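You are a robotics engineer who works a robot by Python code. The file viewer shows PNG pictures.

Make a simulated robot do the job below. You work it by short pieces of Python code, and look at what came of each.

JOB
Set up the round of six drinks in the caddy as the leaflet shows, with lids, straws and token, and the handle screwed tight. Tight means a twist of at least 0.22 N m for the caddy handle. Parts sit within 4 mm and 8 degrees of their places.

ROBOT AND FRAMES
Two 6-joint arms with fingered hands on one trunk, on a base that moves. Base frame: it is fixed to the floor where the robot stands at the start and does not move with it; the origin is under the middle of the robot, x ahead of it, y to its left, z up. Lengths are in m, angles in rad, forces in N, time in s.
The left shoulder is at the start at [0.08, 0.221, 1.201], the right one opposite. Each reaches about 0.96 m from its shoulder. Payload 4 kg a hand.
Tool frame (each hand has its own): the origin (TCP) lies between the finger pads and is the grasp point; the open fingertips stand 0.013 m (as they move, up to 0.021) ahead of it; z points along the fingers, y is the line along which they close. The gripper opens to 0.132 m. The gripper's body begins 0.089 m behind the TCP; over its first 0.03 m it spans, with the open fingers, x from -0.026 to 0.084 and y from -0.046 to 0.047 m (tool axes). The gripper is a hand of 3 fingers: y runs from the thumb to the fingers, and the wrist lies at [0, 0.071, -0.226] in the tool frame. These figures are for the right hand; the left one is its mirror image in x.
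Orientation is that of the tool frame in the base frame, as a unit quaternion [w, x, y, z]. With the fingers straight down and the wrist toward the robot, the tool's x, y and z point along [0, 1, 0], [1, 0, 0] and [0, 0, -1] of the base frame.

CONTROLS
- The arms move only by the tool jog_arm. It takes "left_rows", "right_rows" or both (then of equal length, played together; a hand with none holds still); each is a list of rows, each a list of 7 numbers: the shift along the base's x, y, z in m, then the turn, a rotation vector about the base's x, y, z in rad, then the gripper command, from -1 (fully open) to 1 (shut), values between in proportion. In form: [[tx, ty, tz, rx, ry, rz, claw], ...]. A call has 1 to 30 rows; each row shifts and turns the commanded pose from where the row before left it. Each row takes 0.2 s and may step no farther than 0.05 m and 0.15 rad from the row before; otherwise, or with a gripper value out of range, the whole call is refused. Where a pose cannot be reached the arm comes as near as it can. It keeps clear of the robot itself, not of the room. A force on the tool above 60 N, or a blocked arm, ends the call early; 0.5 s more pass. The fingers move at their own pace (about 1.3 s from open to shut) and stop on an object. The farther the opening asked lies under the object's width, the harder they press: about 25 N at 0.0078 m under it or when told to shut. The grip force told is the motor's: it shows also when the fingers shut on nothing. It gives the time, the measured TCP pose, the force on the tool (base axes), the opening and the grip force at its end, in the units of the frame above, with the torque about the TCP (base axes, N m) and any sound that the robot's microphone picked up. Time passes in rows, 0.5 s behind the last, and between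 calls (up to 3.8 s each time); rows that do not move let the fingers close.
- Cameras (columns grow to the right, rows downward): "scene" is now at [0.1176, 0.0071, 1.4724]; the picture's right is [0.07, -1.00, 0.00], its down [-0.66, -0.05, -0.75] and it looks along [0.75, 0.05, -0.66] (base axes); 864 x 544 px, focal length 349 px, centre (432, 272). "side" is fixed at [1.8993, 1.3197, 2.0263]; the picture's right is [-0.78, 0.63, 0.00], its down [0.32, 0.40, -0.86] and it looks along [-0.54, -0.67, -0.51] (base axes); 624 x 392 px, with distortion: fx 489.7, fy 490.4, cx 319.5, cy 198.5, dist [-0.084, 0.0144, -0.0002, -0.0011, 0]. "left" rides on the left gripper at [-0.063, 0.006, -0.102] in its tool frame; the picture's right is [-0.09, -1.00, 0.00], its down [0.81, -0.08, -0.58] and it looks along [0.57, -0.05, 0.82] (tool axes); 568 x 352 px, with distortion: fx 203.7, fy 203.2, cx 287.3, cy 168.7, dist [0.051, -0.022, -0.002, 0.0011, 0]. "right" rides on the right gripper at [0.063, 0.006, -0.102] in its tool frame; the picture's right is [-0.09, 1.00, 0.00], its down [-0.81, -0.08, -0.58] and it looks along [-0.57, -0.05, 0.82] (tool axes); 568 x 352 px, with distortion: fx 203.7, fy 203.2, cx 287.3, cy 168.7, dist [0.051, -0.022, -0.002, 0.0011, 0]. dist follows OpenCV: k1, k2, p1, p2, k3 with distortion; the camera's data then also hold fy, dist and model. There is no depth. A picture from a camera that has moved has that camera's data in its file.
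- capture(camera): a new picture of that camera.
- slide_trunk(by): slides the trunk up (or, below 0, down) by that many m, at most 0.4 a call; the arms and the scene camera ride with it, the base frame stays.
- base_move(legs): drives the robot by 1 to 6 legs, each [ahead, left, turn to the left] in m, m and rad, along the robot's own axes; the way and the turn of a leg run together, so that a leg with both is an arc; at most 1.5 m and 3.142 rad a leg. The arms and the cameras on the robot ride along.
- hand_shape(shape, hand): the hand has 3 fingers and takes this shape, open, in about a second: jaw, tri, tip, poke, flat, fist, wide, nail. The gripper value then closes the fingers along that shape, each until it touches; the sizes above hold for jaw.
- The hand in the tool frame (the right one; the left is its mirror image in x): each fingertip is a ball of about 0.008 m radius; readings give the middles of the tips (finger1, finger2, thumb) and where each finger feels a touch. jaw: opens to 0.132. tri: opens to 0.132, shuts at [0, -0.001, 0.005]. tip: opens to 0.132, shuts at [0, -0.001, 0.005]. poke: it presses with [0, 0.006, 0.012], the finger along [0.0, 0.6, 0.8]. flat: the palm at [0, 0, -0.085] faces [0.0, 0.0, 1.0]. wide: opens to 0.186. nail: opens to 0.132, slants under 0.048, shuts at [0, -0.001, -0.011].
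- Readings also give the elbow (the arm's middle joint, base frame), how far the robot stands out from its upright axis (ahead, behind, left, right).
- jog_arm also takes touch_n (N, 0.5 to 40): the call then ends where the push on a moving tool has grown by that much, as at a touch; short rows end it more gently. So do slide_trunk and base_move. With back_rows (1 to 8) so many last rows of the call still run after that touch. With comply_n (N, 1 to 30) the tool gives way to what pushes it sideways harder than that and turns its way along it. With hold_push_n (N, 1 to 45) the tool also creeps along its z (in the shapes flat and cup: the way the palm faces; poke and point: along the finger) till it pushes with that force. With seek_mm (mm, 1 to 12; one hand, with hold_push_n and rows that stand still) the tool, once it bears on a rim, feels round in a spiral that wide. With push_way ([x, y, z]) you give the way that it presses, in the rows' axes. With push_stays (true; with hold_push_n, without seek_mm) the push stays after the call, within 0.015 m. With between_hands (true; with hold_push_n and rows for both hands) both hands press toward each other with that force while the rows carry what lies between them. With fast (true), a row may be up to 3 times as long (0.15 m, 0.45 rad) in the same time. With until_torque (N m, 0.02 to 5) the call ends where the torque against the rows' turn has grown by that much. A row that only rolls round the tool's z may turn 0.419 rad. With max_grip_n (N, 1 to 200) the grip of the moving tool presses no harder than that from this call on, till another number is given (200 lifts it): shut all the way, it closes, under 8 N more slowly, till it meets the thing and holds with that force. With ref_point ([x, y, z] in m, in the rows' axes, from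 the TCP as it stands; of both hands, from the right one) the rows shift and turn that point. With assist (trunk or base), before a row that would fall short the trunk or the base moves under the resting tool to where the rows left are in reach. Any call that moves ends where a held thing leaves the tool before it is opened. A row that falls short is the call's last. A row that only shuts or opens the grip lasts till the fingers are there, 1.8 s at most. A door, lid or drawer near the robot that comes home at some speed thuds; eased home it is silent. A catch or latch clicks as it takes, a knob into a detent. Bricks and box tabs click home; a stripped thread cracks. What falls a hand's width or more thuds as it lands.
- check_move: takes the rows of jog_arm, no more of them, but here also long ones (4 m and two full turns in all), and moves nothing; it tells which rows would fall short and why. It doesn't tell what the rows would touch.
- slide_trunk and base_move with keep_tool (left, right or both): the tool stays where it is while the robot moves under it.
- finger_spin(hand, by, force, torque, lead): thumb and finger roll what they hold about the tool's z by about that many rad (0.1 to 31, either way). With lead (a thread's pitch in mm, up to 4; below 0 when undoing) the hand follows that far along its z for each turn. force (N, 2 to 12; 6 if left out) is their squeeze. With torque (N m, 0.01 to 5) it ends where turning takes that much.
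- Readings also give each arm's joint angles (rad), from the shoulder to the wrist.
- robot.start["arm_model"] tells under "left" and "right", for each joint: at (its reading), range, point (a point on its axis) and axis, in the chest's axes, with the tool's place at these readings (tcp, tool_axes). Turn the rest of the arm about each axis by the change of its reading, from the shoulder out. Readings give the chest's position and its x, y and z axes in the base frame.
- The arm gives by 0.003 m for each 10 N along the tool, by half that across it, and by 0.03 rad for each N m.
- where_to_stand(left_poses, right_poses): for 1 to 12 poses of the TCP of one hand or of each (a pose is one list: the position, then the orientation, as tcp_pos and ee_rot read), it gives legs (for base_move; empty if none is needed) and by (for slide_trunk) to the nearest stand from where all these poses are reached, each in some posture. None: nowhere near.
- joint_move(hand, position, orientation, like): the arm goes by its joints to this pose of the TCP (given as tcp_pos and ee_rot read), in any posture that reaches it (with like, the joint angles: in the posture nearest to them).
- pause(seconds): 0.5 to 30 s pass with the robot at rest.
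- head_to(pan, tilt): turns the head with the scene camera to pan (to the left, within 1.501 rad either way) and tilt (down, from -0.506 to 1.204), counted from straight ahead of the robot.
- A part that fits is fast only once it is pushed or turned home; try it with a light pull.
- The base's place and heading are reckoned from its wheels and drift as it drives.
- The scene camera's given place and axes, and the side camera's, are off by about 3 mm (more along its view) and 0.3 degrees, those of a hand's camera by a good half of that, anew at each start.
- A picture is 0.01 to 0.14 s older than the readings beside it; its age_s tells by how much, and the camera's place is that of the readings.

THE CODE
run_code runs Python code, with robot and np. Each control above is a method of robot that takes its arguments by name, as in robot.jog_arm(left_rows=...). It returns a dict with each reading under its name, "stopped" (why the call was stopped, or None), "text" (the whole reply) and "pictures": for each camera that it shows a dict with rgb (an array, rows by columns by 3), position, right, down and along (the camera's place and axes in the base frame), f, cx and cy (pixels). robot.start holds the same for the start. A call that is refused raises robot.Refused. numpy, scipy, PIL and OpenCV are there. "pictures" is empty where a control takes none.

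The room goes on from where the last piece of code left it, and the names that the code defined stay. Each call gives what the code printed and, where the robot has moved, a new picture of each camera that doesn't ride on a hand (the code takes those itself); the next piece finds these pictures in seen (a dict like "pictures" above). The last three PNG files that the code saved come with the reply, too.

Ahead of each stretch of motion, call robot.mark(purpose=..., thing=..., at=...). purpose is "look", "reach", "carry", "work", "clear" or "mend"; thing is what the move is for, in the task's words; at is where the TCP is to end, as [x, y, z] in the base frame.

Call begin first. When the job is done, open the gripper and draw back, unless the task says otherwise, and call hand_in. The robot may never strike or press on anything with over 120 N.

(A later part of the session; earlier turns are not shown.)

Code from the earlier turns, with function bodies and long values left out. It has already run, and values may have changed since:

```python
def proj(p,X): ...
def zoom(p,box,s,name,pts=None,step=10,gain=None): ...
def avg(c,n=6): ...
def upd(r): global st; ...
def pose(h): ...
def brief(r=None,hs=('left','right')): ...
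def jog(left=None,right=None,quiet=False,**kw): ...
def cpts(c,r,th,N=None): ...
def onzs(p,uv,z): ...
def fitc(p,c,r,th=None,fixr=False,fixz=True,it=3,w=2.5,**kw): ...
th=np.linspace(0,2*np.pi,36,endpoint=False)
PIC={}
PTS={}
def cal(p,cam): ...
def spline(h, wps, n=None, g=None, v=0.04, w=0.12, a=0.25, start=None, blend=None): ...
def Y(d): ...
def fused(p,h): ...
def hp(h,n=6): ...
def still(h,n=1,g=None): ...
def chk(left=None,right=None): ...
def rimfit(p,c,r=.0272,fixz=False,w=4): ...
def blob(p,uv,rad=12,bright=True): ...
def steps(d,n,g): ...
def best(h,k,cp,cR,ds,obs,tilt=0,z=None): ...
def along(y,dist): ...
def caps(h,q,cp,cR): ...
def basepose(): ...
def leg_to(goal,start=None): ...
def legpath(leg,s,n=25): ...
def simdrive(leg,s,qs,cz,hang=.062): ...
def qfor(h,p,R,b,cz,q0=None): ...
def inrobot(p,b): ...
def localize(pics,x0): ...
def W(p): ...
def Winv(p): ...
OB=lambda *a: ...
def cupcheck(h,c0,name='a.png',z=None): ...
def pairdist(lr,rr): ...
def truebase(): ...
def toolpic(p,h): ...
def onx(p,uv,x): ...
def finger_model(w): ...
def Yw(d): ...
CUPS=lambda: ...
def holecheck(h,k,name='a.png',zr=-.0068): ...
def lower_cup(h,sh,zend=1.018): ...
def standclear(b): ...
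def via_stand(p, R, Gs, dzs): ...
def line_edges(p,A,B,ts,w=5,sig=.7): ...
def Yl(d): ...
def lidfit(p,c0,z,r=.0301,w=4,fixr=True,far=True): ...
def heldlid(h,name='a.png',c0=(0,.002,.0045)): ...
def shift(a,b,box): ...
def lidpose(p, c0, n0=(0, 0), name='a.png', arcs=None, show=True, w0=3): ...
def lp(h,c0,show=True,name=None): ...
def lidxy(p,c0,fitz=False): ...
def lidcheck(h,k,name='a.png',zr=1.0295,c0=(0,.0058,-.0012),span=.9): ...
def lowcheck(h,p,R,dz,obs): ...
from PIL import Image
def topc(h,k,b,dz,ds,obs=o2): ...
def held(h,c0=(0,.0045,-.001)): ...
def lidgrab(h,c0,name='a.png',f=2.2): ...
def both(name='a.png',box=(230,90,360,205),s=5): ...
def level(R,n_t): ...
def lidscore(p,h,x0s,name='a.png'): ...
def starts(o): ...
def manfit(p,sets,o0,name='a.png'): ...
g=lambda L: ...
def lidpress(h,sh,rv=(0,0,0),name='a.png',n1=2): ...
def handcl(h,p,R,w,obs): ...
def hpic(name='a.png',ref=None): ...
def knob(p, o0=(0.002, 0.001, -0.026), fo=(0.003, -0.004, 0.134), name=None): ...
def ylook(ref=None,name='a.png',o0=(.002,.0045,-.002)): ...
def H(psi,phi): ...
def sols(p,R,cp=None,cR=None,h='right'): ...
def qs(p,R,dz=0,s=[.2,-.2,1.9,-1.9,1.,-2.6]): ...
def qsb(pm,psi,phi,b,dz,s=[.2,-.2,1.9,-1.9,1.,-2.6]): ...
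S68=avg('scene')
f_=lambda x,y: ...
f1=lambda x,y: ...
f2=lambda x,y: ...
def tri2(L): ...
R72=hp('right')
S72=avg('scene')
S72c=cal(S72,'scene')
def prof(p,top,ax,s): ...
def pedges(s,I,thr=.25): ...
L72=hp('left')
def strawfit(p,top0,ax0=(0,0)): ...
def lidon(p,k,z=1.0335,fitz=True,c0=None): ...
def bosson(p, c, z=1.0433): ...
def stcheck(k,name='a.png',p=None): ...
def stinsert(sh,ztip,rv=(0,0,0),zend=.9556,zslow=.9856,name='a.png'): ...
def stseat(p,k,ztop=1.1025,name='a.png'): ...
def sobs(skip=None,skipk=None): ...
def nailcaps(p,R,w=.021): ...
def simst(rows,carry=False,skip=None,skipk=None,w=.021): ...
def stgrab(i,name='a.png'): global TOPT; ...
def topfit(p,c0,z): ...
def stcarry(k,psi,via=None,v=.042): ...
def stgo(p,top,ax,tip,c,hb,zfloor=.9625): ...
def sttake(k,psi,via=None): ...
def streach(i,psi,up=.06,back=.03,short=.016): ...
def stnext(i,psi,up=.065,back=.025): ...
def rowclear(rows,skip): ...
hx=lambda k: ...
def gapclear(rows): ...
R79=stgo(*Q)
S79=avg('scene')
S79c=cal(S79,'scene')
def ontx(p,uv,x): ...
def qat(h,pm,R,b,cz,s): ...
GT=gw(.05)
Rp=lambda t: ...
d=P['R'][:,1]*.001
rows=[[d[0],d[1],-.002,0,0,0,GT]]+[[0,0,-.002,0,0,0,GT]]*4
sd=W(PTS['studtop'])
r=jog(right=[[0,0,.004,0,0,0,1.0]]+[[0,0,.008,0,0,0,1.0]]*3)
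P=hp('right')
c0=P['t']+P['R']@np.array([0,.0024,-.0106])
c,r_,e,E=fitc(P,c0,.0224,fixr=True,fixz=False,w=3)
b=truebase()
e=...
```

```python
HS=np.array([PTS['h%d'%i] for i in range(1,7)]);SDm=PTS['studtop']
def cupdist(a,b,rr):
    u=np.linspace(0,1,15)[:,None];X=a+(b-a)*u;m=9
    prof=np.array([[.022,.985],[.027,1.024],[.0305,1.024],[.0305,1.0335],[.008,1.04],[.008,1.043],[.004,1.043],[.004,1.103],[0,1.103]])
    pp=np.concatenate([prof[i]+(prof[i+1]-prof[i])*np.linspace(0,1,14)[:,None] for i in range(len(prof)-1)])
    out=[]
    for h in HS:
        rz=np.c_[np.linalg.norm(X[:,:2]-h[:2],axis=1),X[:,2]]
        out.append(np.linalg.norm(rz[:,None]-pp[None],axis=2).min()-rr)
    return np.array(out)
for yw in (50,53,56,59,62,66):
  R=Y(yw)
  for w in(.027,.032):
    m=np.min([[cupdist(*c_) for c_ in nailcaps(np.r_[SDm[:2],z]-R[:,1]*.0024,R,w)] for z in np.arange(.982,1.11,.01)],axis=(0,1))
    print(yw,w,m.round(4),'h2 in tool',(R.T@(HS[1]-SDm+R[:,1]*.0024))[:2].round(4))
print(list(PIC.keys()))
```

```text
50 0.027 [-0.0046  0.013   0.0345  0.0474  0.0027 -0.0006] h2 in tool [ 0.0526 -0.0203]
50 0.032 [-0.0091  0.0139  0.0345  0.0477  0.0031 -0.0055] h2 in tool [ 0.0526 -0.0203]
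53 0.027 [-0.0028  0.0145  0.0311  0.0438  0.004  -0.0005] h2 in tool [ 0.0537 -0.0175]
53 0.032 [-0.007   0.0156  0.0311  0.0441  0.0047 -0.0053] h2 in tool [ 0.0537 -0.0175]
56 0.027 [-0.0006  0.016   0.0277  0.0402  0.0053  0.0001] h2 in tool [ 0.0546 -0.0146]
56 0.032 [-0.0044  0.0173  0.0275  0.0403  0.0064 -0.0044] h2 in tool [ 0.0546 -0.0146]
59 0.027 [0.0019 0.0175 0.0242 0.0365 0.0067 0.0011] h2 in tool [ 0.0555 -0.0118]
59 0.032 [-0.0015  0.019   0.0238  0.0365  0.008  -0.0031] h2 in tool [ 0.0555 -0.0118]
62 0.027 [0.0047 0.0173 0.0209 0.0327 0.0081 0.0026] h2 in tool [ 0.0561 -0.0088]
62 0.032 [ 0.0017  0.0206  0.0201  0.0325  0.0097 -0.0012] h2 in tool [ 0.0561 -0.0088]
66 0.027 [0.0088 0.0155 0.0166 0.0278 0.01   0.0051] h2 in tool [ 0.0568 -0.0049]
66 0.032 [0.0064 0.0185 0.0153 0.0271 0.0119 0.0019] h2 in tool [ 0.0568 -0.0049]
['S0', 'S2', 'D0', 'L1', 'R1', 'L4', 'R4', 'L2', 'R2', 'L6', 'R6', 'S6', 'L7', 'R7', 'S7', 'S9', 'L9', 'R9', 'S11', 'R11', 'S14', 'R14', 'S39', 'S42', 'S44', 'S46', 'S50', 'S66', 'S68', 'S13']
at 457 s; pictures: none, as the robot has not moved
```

```python
def onplane(p,uv,ax,val):
    # intersect pixel rays with the tool plane coordinate ax=val
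    o=p['R'].T@(p['position']-p['t']);X=onzs(p,np.array(uv,float),p['position'][2]-.1);D=(X-p['position'])@p['R'];return o+D*((val-o[ax])/D[:,ax])[:,None]
zoom(P,(20,90,568,352),2.4,'a.png',step=20,gain=.6)
S=avg('scene');Sc=cal(S,'scene');tl,Rl=pose('left');tr,Rr=pose('right')
print(proj(Sc,tl+Rl@[-.063,.006,-.102]),proj(Sc,tr+Rr@[.063,.006,-.102]))
zoom(S,(260,180,370,310),8,'b.png',proj(Sc,np.array([tl+Rl@[-.063,.006,-.102]])),gain=.6)
for k in('S66','S68'):print(PIC[k]['p'].keys())
Image.fromarray(PIC['S68']['p']['rgb']).save('c.png')
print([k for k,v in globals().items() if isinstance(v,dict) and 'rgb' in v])
```

```text
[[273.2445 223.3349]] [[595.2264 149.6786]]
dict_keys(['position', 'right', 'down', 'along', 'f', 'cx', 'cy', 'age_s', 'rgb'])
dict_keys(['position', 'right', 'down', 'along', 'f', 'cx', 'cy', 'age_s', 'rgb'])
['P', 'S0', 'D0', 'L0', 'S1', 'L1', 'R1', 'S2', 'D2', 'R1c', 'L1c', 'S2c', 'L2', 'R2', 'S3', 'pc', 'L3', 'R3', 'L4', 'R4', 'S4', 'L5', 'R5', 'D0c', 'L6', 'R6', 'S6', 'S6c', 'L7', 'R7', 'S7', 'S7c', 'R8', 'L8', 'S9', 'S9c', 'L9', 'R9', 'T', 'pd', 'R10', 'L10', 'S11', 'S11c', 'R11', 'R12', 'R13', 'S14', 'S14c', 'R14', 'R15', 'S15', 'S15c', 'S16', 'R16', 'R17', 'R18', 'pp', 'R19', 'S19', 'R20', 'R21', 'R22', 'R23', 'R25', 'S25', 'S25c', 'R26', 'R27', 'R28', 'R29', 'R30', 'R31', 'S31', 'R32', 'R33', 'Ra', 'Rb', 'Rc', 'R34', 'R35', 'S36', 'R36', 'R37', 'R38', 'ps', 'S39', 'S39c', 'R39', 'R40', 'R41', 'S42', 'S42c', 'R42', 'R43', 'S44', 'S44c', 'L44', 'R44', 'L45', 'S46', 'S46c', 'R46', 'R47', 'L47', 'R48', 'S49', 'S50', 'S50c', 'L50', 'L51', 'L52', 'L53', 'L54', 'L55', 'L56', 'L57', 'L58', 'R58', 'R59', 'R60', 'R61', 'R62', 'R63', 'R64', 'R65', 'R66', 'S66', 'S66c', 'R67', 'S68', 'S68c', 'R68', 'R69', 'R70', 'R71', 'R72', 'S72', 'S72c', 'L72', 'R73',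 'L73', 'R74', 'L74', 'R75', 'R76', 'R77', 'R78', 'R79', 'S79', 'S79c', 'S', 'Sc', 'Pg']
at 457 s; pictures: a.png, b.png, c.png
```

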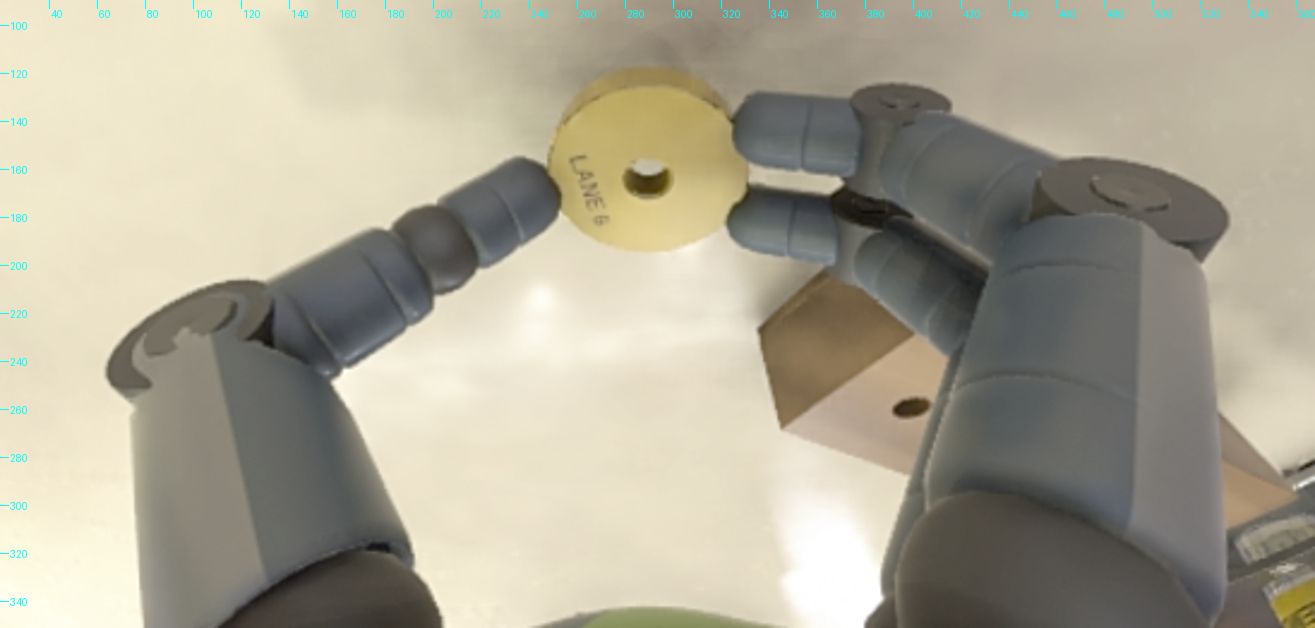

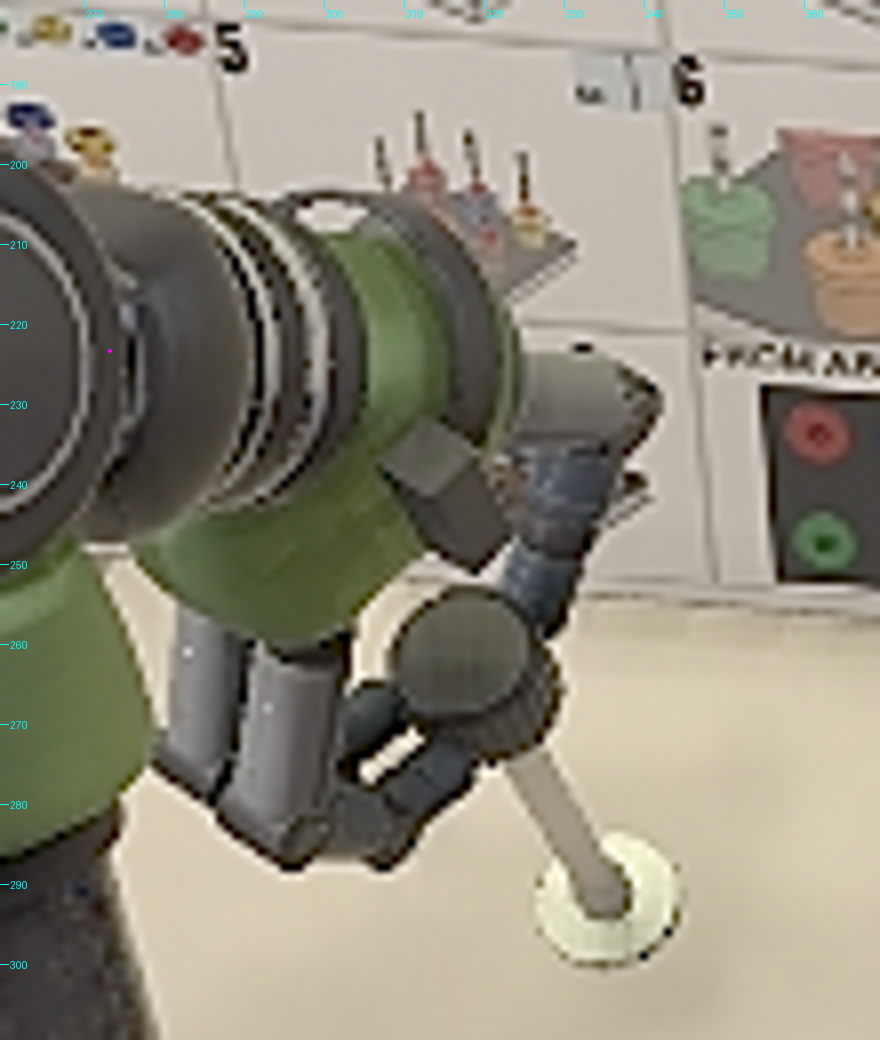

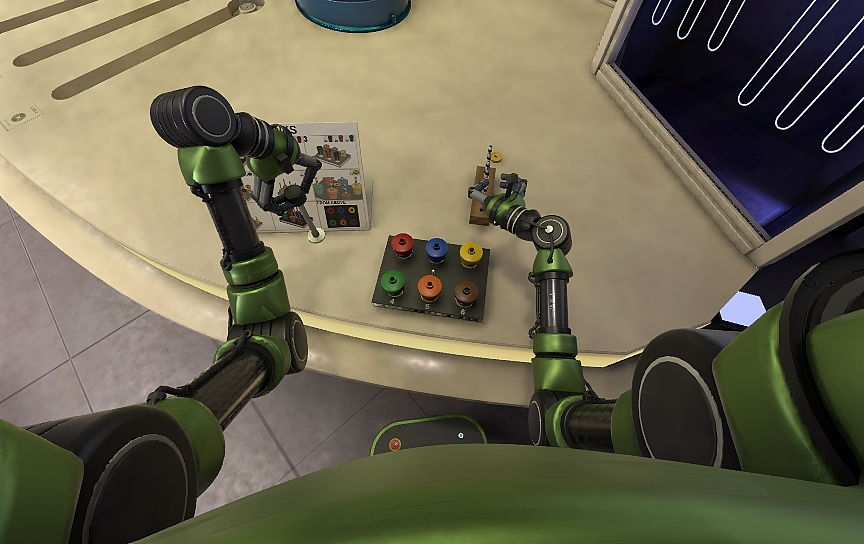

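```python
print('thumb knuckle',onplane(P,[(64,245),(98,225),(132,215),(74,262),(120,206)],0,.011).round(4))
print('thumb mid',onplane(P,[(200,192),(183,186),(130,207),(165,210)],0,0.003).round(4))
print('finger1 joints',onplane(P,[(395,131),(416,133),(374,131),(490,169),(531,181),(450,162)],0,.0215).round(4))
ims=[]
for nm,q in(('S72',S72),('S79',S79),('S68',S68)):
    Image.fromarray(q['rgb']).save(nm+'.png') if False else None
a=Image.new('RGB',(864*2,544));a.paste(Image.fromarray(S72['rgb']),(0,0));a.paste(Image.fromarray(S79['rgb']),(864,0));a.save('a.png')
for nm,q in(('R72',R72),('R79',R79),('L72',L72)):print(nm,q['t'],q['R'].T@(q['position']-q['t']),proj(S72c if '72' in nm else S79c,q['position']))
```

```text
thumb knuckle [[ 0.011  -0.0677 -0.0623]
 [ 0.011  -0.0624 -0.0549]
 [ 0.011  -0.0529 -0.0513]
 [ 0.011  -0.0591 -0.0684]
 [ 0.011  -0.0607 -0.0462]]
thumb mid [[ 0.003  -0.0383 -0.0319]
 [ 0.003  -0.0484 -0.0266]
 [ 0.003  -0.0663 -0.0385]
 [ 0.003  -0.0494 -0.0418]]
finger1 joints [[ 0.0215  0.047  -0.0244]
 [ 0.0215  0.0534 -0.0277]
 [ 0.0215  0.0393 -0.0227]
 [ 0.0215  0.061  -0.0531]
 [ 0.0215  0.0665 -0.0593]
 [ 0.0215  0.0532 -0.0483]]
R72 [ 0.5154 -0.0654  1.1753] [ 0.0614  0.0066 -0.1017] [[404.8238 177.2612]]
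R79 [ 0.3353 -0.1918  1.0795] [ 0.0614  0.0066 -0.1017] [[509.8863 265.7716]]
L72 [0.4897 0.1286 1.1895] [-0.0639  0.0048 -0.1027] [[251.8853 144.6872]]
at 457 s; pictures: a.png
```

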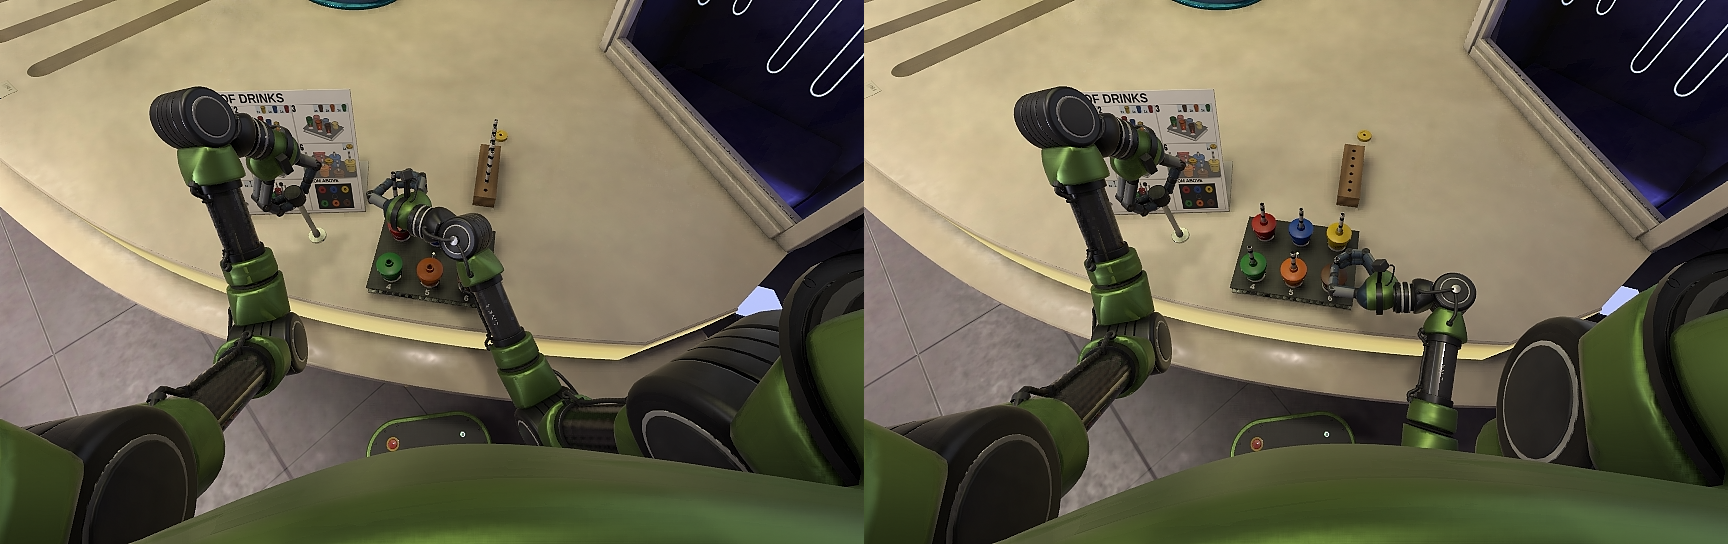

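```python
q=R79;g=np.array([q['t']+q['R']@[.07,y,z] for y in(-.02,-.01,0,.01,.02,.03) for z in(-.09,-.10,-.11,-.12,-.13)])
zoom(S79,(455,235,555,325),11,'a.png',proj(S79c,g),gain=.55)
print(proj(S79c,g).round(1).reshape(6,5,2)[:,[0,4]])
q=R72;g=np.array([q['t']+q['R']@[.07,y,z] for y in(-.02,-.01,0,.01,.02,.03) for z in(-.09,-.10,-.11,-.12,-.13)])
zoom(S72,(360,150,460,240),11,'b.png',proj(S72c,g),gain=.55)
print(proj(S72c,g).round(1).reshape(6,5,2)[:,[0,4]])
```

```text
[[[495.5 268.8]
  [513.2 279.8]]

 [[499.  265.4]
  [516.8 276.3]]

 [[502.5 262.1]
  [520.3 272.7]]

 [[505.9 258.7]
  [523.8 269.2]]

 [[509.4 255.4]
  [527.2 265.7]]

 [[512.8 252.2]
  [530.7 262.3]]]
[[[387.9 173.4]
  [393.6 185.3]]

 [[393.4 172. ]
  [399.3 183.8]]

 [[398.8 170.6]
  [404.9 182.3]]

 [[404.2 169.2]
  [410.5 180.8]]

 [[409.6 167.9]
  [416.1 179.4]]

 [[414.9 166.5]
  [421.7 177.9]]]
at 457 s; pictures: a.png, b.png
```

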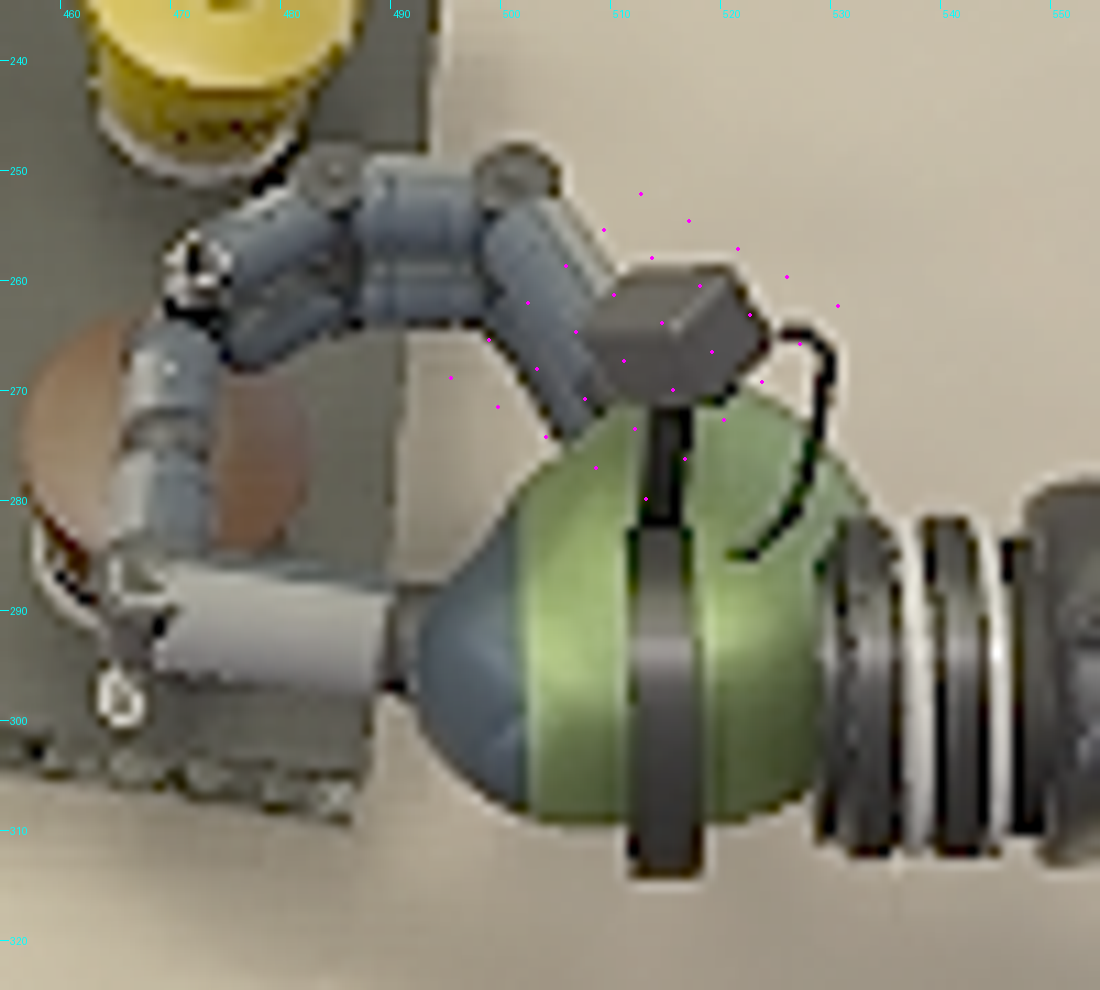

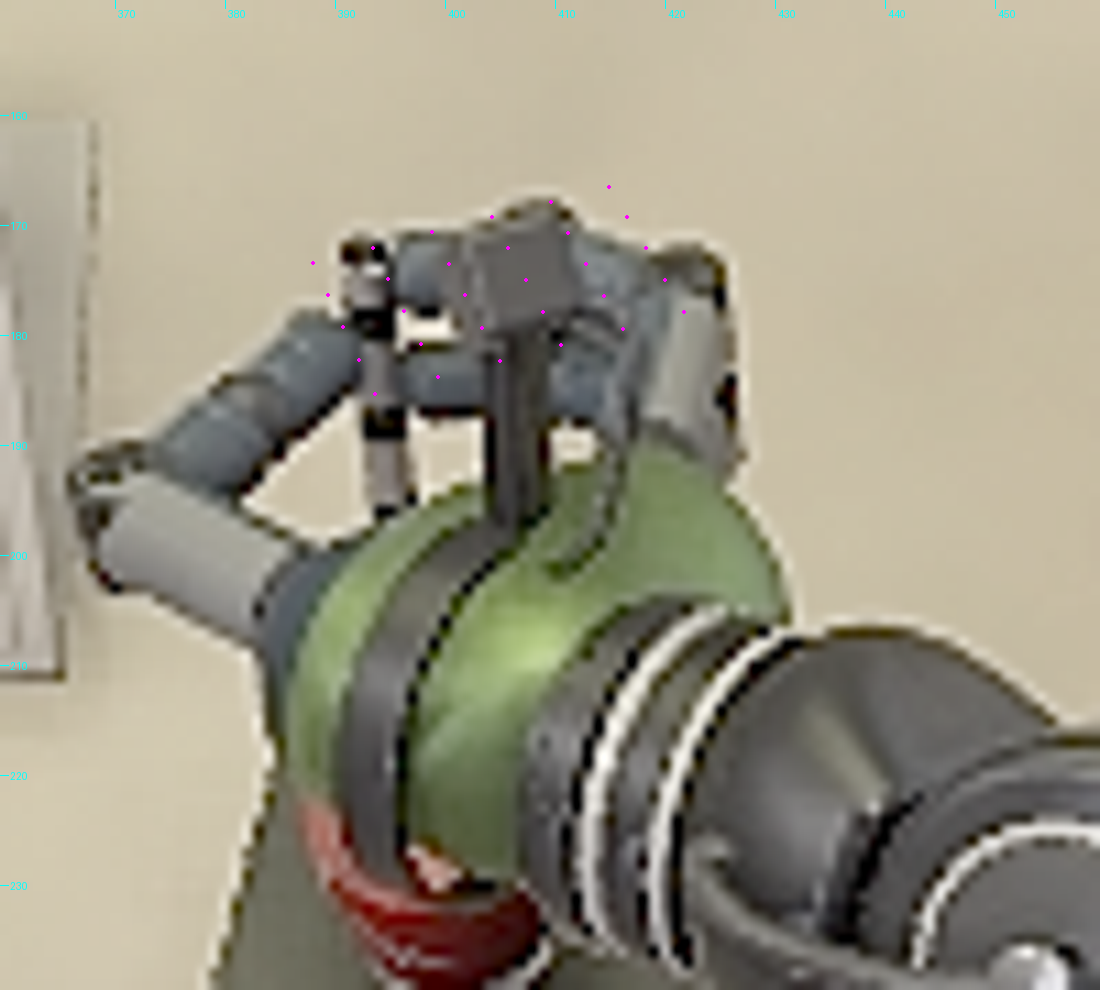

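```python
Pl=P
r=upd(robot.slide_trunk(by=0.088));brief(r,['left','right']);print(r['right_fingertips'],r.get('right_touch'))
P=hp('right');c0=P['t']+P['R']@np.array([0,.0024,-.0106]);c,r_,e,E=fitc(P,c0,.0224,fixr=True,fixz=False,w=3);print(e,P['R'].T@(c-P['t']))
RT=Yw(57);sd=W(PTS['studtop']);TO=np.array([0,.0024,0])
top=np.r_[sd[:2],1.122]-RT@TO
rows=spline('right',[(W(np.array([.70,-.255,1.125])),Yw(42)),(top,RT),(np.r_[top[:2],1.045],RT)],g=1.0,v=.035,blend=.02)
simst(rows,w=.022);print(rowclear(rows,None));print(chk(right=rows))
```

```text
t 459.1 stopped: None | base [0.0831, -0.007, 0.026] chest z 1.5699
  left [0.5163, 0.17, 1.2259] yaw -38.8 z [ 0.001  0.003 -1.   ] F [0.3, -0.3, -1.6] T [0.03, 0.03, 0.04] w 0.0264 g 20.2 q [-0.031  0.082  2.428  0.433 -1.895  2.74 ]
  right [0.8236, -0.4408, 1.0627] yaw 13.5 z [-0.     0.003 -1.   ] F [-0.7, 0.8, -0.3] T [0.02, 0.01, -0.01] w 0.0371 g 7.3 q [ 0.403  0.752  0.836 -2.695  1.028 -0.737]
  + left_touch [[-0.0068, 0.0144, -0.0076], [0.0082, 0.0176, -0.0085], [0.0003, -0.0169, -0.0118]]
  + right_touch [[0.0093, 0.0221, -0.0109], [-0.008, 0.0212, -0.0092], [-0.0017, -0.0204, -0.0116]]
[[0.012, 0.0272, -0.011], [-0.0118, 0.0257, -0.0112], [0.0006, -0.0272, -0.012]] [[0.0093, 0.0221, -0.0109], [-0.008, 0.0212, -0.0092], [-0.0017, -0.0204, -0.0116]]
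0.17222220879948083 [-0.0006  0.0023 -0.0098]
23 rows [0.032 0.044] hand-straws 0.022 hand-lids 0.019 carried 9.000 counter 0.196 joint margin 0.11 left arm 0.228
[np.float64(0.36), np.float64(0.35), np.float64(0.335), np.float64(0.315), np.float64(0.29), np.float64(0.261), np.float64(0.232), np.float64(0.205), np.float64(0.177), np.float64(0.151), np.float64(0.127), np.float64(0.102), np.float64(0.077), np.float64(0.055), np.float64(0.04), np.float64(0.03), np.float64(0.022), np.float64(0.039), np.float64(0.032), np.float64(0.031), np.float64(0.031), np.float64(0.031), np.float64(0.031)]
True
at 459 s; pictures: scene, side
```

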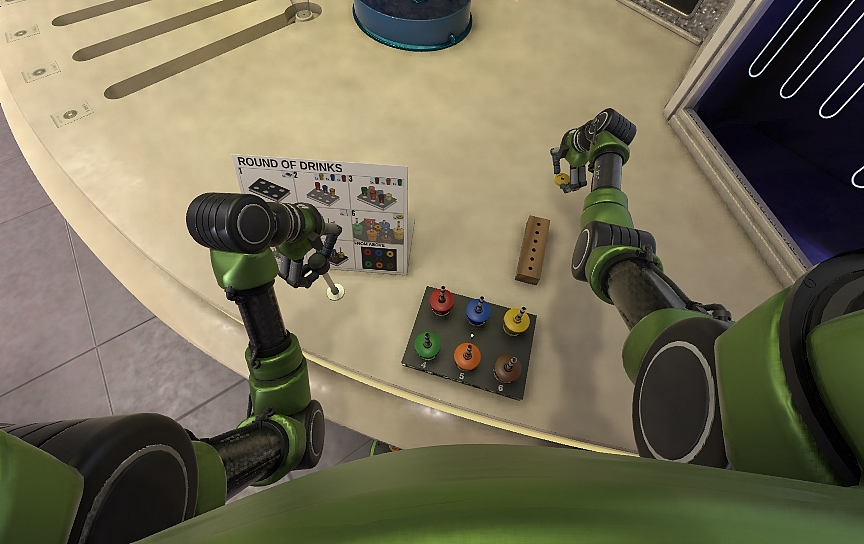

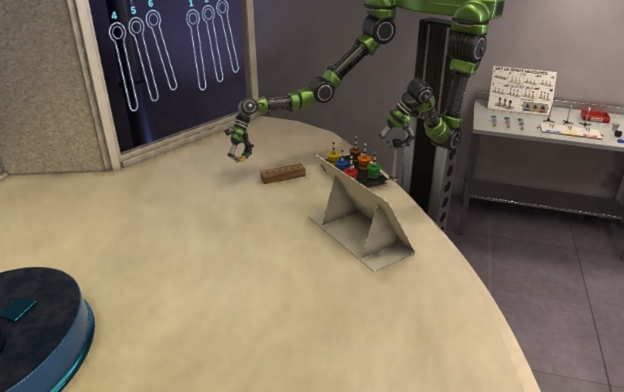

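```python
rows=spline('right',[(W(np.array([.70,-.255,1.125])),Yw(42)),(top,RT),(np.r_[top[:2],1.076],RT)],g=1.0,v=.035,blend=.018)
simst(rows,w=.022)
r=jog(right=rows);print(r['right_fingertips'],r.get('right_touch'))
P=hp('right');c0=P['t']+P['R']@np.array([0,.0024,-.0106]);c,r_,e,E=fitc(P,c0,.0224,fixr=True,fixz=False,w=3);print(e,P['R'].T@(c-P['t']),c,sd)
zoom(P,(220,70,360,210),7,'a.png',proj(P,np.r_[cpts(c,.0224,th),cpts(sd,.004,th[::3]),cpts(np.r_[sd[:2],.985],.004,th[::3])]),gain=.7)
Image.fromarray(P['rgb']).resize((1136,704)).save('b.png')
```

```text
22 rows [0.032 0.044] hand-straws 0.022 hand-lids 0.047 carried 9.000 counter 0.196 joint margin 0.11 left arm 0.227
t 464.5 stopped: None | base [0.0831, -0.007, 0.026] chest z 1.5697
  right [0.4206, -0.1289, 1.0762] yaw 51.1 z [ 0.001 -0.004 -1.   ] F [0.6, 0.8, -0.3] T [0.0, -0.01, -0.01] w 0.0365 g 7.3 q [-0.178 -0.428  2.372 -2.717  1.388 -0.649]
  + left_touch [[-0.0067, 0.0146, -0.0079], [0.0082, 0.017, -0.0075], [-0.0004, -0.017, -0.0112]]
  + right_touch [[0.0089, 0.0215, -0.0111], [-0.0069, 0.0206, -0.009], [-0.0003, -0.0201, -0.0109]]
  + right joints allow a turn about the tool's z of [0.175, -0.873]
[[0.012, 0.0272, -0.011], [-0.0118, 0.0257, -0.0112], [0.0006, -0.0272, -0.012]] [[0.0089, 0.0215, -0.0111], [-0.0069, 0.0206, -0.009], [-0.0003, -0.0201, -0.0109]]
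0.14608298185096388 [ 0.      0.0024 -0.0102] [ 0.4188 -0.1302  1.0865] [ 0.4202 -0.1315  1.0066]
at 464 s; pictures: scene, side, a.png, b.png
```

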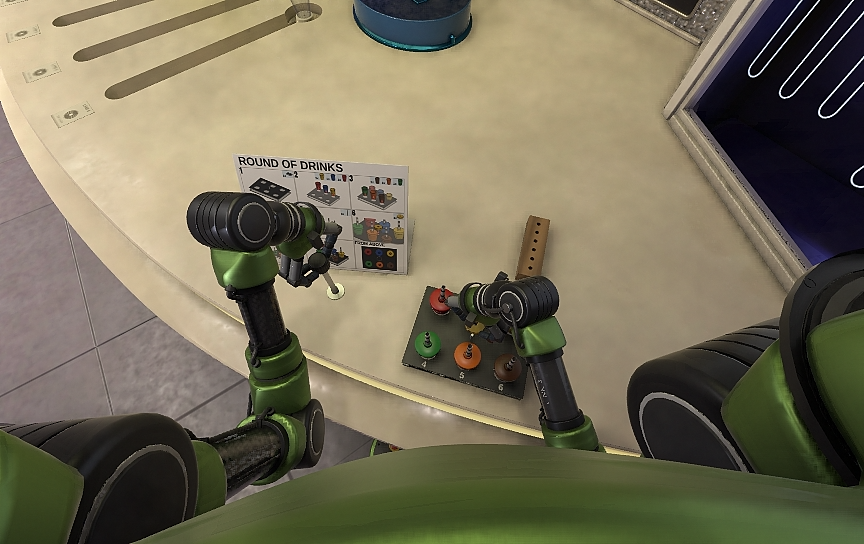

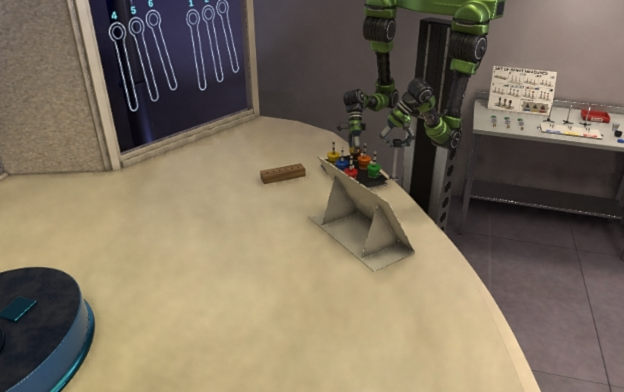

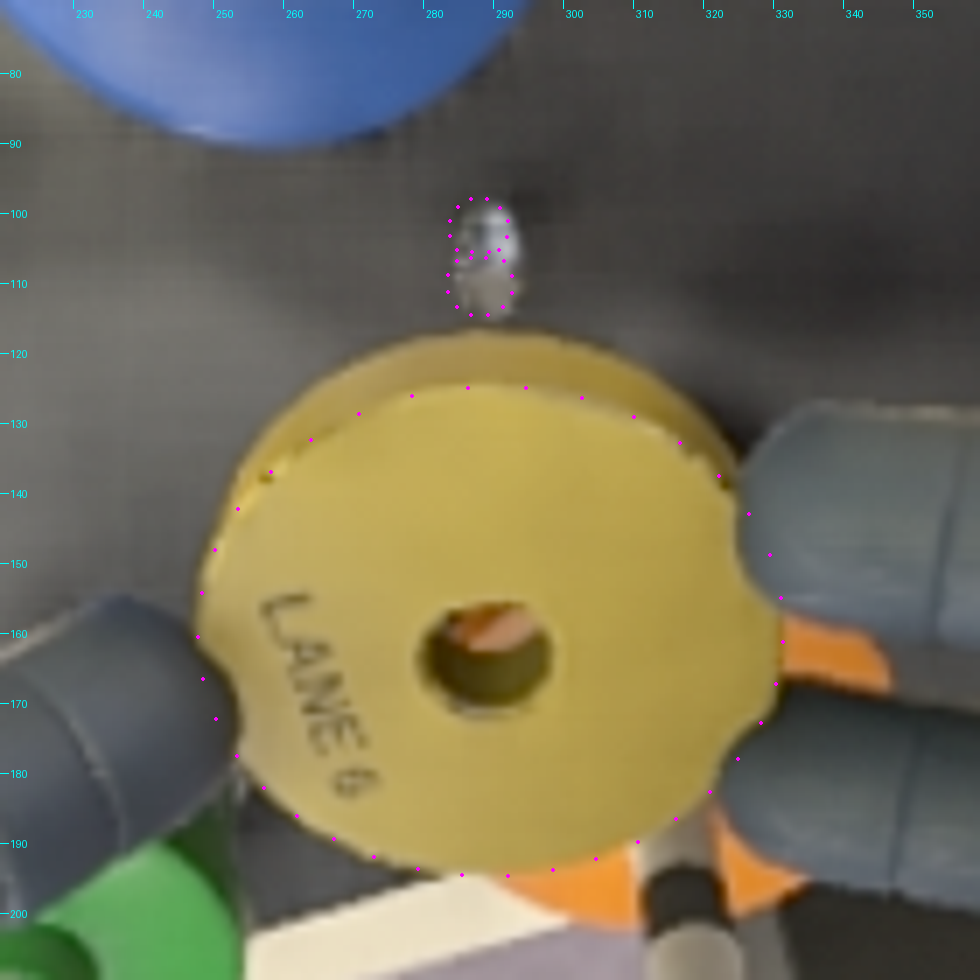

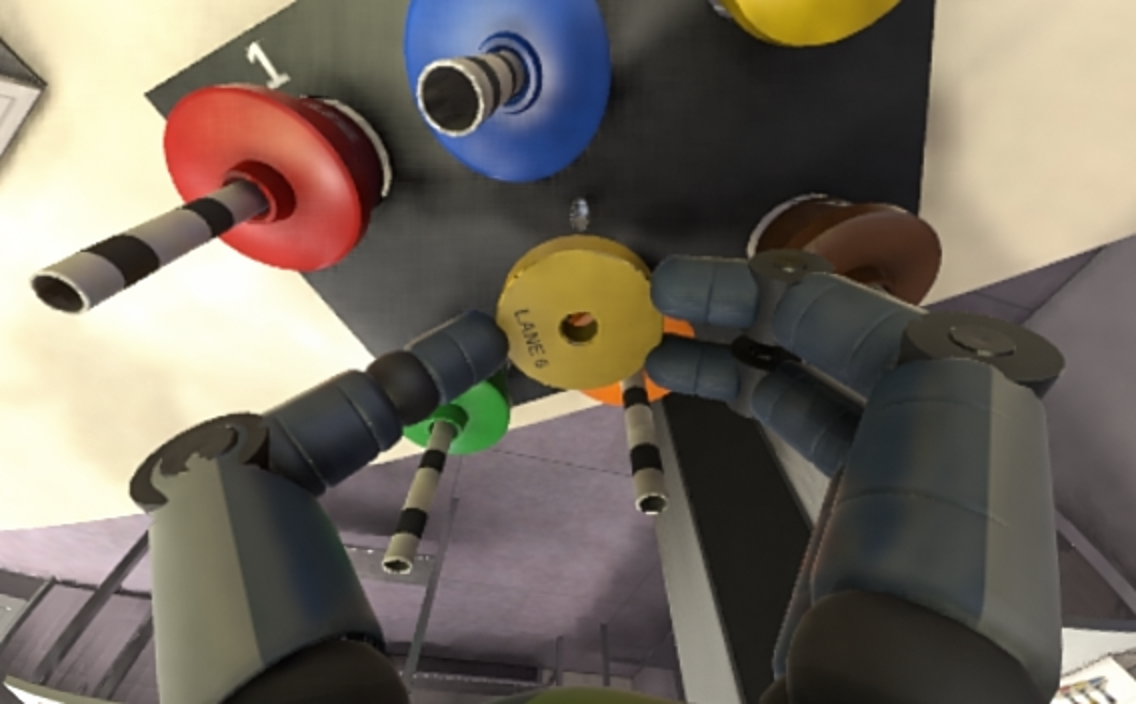

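```python
s1=onzs(P,np.array([[289.2,110.6]]),1.0066)[0];s2=onzs(P,np.array([[289.1,102.4]]),.985)[0];print(s1,s2)
ch,rh,e,E=fitc(P,c,.0053,w=2);print('hole',ch,rh,e)
st2=onzs(P,np.array([[226.,48.]]),1.102)[0];print('h2 straw top in tool',P['R'].T@(st2-P['t']))
sx=(s1+s2)/2;d=np.r_[sx[:2]-(ch[:2]+c[:2])/2,0];print(d)
p0,R0=pose('right');d[2]=1.0095-P['t'][2]
rows=spline('right',[(p0+[d[0],d[1],-.02],None),(p0+d,None)],n=7,g=1.0,blend=.01)
r=jog(right=rows);print(r.get('right_touch'))
P=hp('right');c0=P['t']+P['R']@np.array([0,.0024,-.0102]);c,r_,e,E=fitc(P,c0,.0224,fixr=True,fixz=False,w=3);print(e,P['R'].T@(c-P['t']),c,sx)
zoom(P,(240,110,340,210),10,'a.png',proj(P,np.r_[cpts(c,.0224,th),cpts(np.r_[sx[:2],1.0066],.004,th[::3])]),gain=.7)
Image.fromarray(P['rgb']).resize((1136,704)).save('b.png')
```

```text
[ 0.4192 -0.1318  1.0066] [ 0.4193 -0.1322  0.985 ]
hole [ 0.4192 -0.1302  1.0865] 0.005029412254385222 0.10407037178135564
h2 straw top in tool [ 0.0564 -0.0133 -0.0256]
[ 0.0003 -0.0018  0.    ]
t 466.2 stopped: None | base [0.0831, -0.007, 0.026] chest z 1.5697
  right [0.422, -0.1309, 1.0076] yaw 51.1 z [ 0.006 -0.006 -1.   ] F [-0.3, -0.5, 0.1] T [0.0, 0.03, -0.02] w 0.0365 g 6.7 q [-0.168 -0.463  2.192 -2.686  1.194 -0.756]
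  + left_touch [[-0.0074, 0.0142, -0.0087], [0.0076, 0.0178, -0.0089], [-0.0003, -0.0174, -0.0123]]
  + right_touch [[0.0089, 0.022, -0.0112], [-0.0066, 0.021, -0.0089], [-0.0003, -0.0201, -0.0109]]
  + right joints allow a turn about the tool's z of [0.175, -1.222]
[[0.0089, 0.022, -0.0112], [-0.0066, 0.021, -0.0089], [-0.0003, -0.0201, -0.0109]]
0.12737820593214377 [-0.0002  0.0024 -0.01  ] [ 0.4193 -0.1324  1.0181] [ 0.4192 -0.132   0.9958]
at 466 s; pictures: scene, side, a.png, b.png
```

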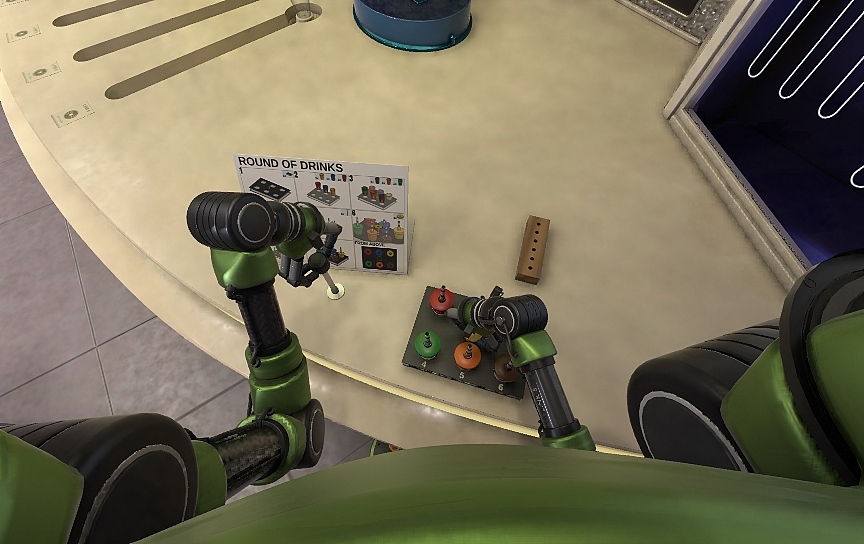

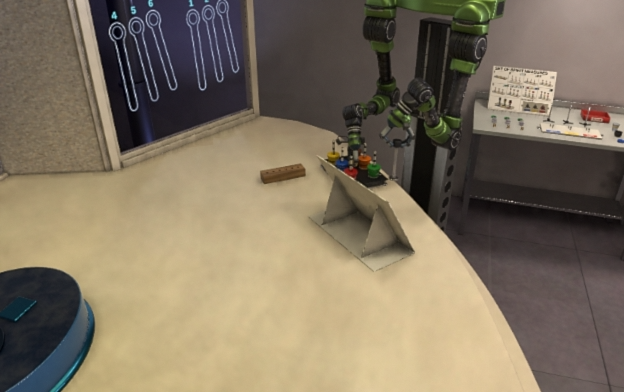

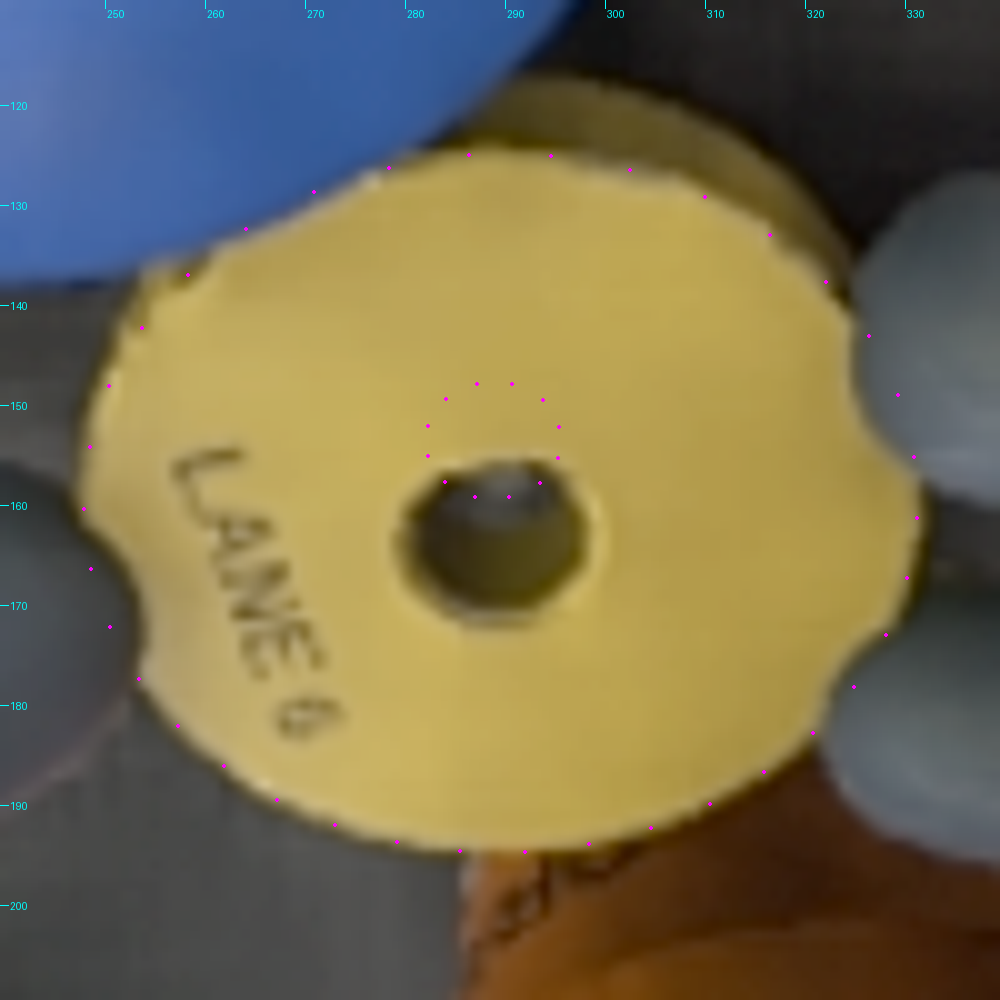

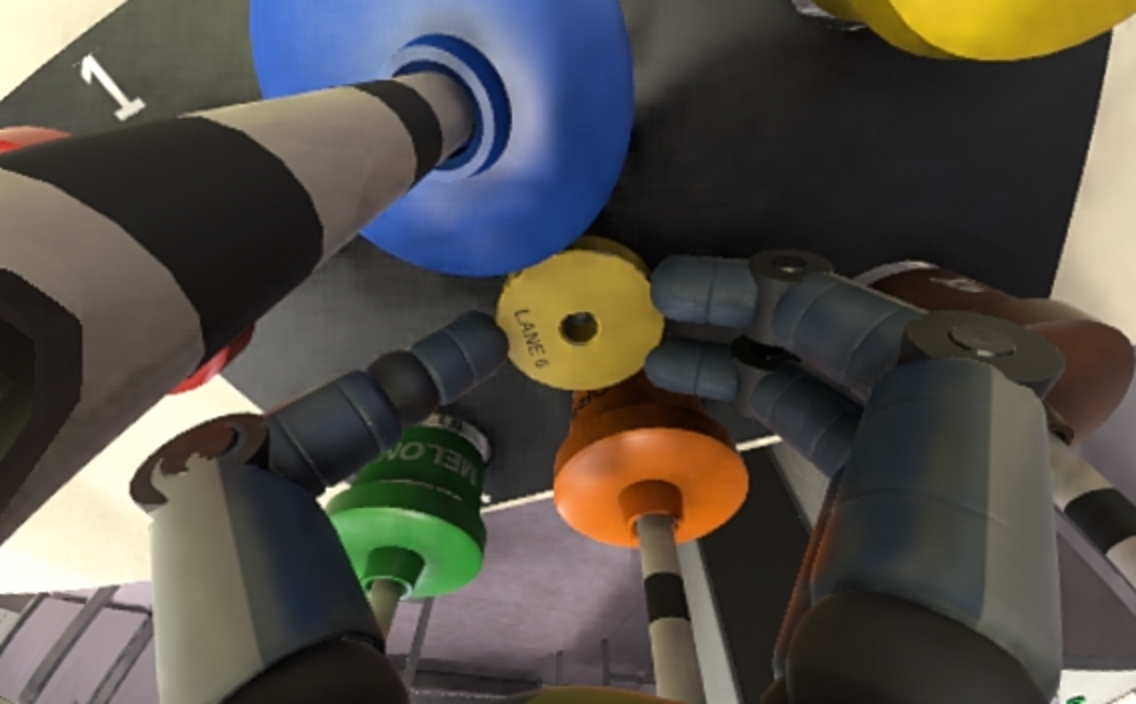

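```python
rows=[[0,0,-.002,0,0,0,1.0]]*4+[[0,0,-.004,0,0,0,1.0]]*3+[[0,0,-.002,0,0,0,1.0]]*4
r=jog(right=rows,touch_n=2.0);print(r.get('right_touch'))
P=hp('right');c0=P['t']+P['R']@np.array([0,.0024,-.0102]);c,r_,e,E=fitc(P,c0,.0224,fixr=True,fixz=False,w=3);print(e,P['R'].T@(c-P['t']),c,sx)
zoom(P,(240,110,340,210),10,'a.png',proj(P,np.r_[cpts(c,.0224,th),cpts(np.r_[sx[:2],1.0066],.004,th[::3])]),gain=.7)
Image.fromarray(P['rgb']).resize((1136,704)).save('b.png')
```

```text
t 468.0 stopped: stopped in row 6 (right hand): the force on the tool changed by as much as was asked; the commanded pose now lies on the row's line, as far along as the tool got | base [0.0831, -0.007, 0.026] chest z 1.5697
  right [0.422, -0.1299, 0.9985] yaw 51.1 z [ 0.006 -0.006 -1.   ] F [-0.1, 0.8, -0.5] T [0.0, -0.01, -0.03] w 0.0369 g 7.0 q [-0.173 -0.464  2.168 -2.684  1.168 -0.764]
  + left_touch [[-0.0073, 0.0141, -0.0076], [0.0081, 0.0175, -0.0078], [0.0, -0.017, -0.0114]]
  + right_touch [[0.0091, 0.0222, -0.01], [-0.0071, 0.0209, -0.0089], [-0.0018, -0.0201, -0.0113]]
  + right joints allow a turn about the tool's z of [0.175, -1.222]
  + stopped in row 6 (right hand) the force on the tool changed by as much as was asked; the commanded pose now lies on the row's line, as far along as the tool got
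[[0.0091, 0.0222, -0.01], [-0.0071, 0.0209, -0.0089], [-0.0018, -0.0201, -0.0113]]
0.13395934304382892 [ 0.0002  0.0025 -0.0111] [ 0.4194 -0.132   1.0099] [ 0.4192 -0.132   0.9958]
at 468 s; pictures: scene, side, a.png, b.png
```

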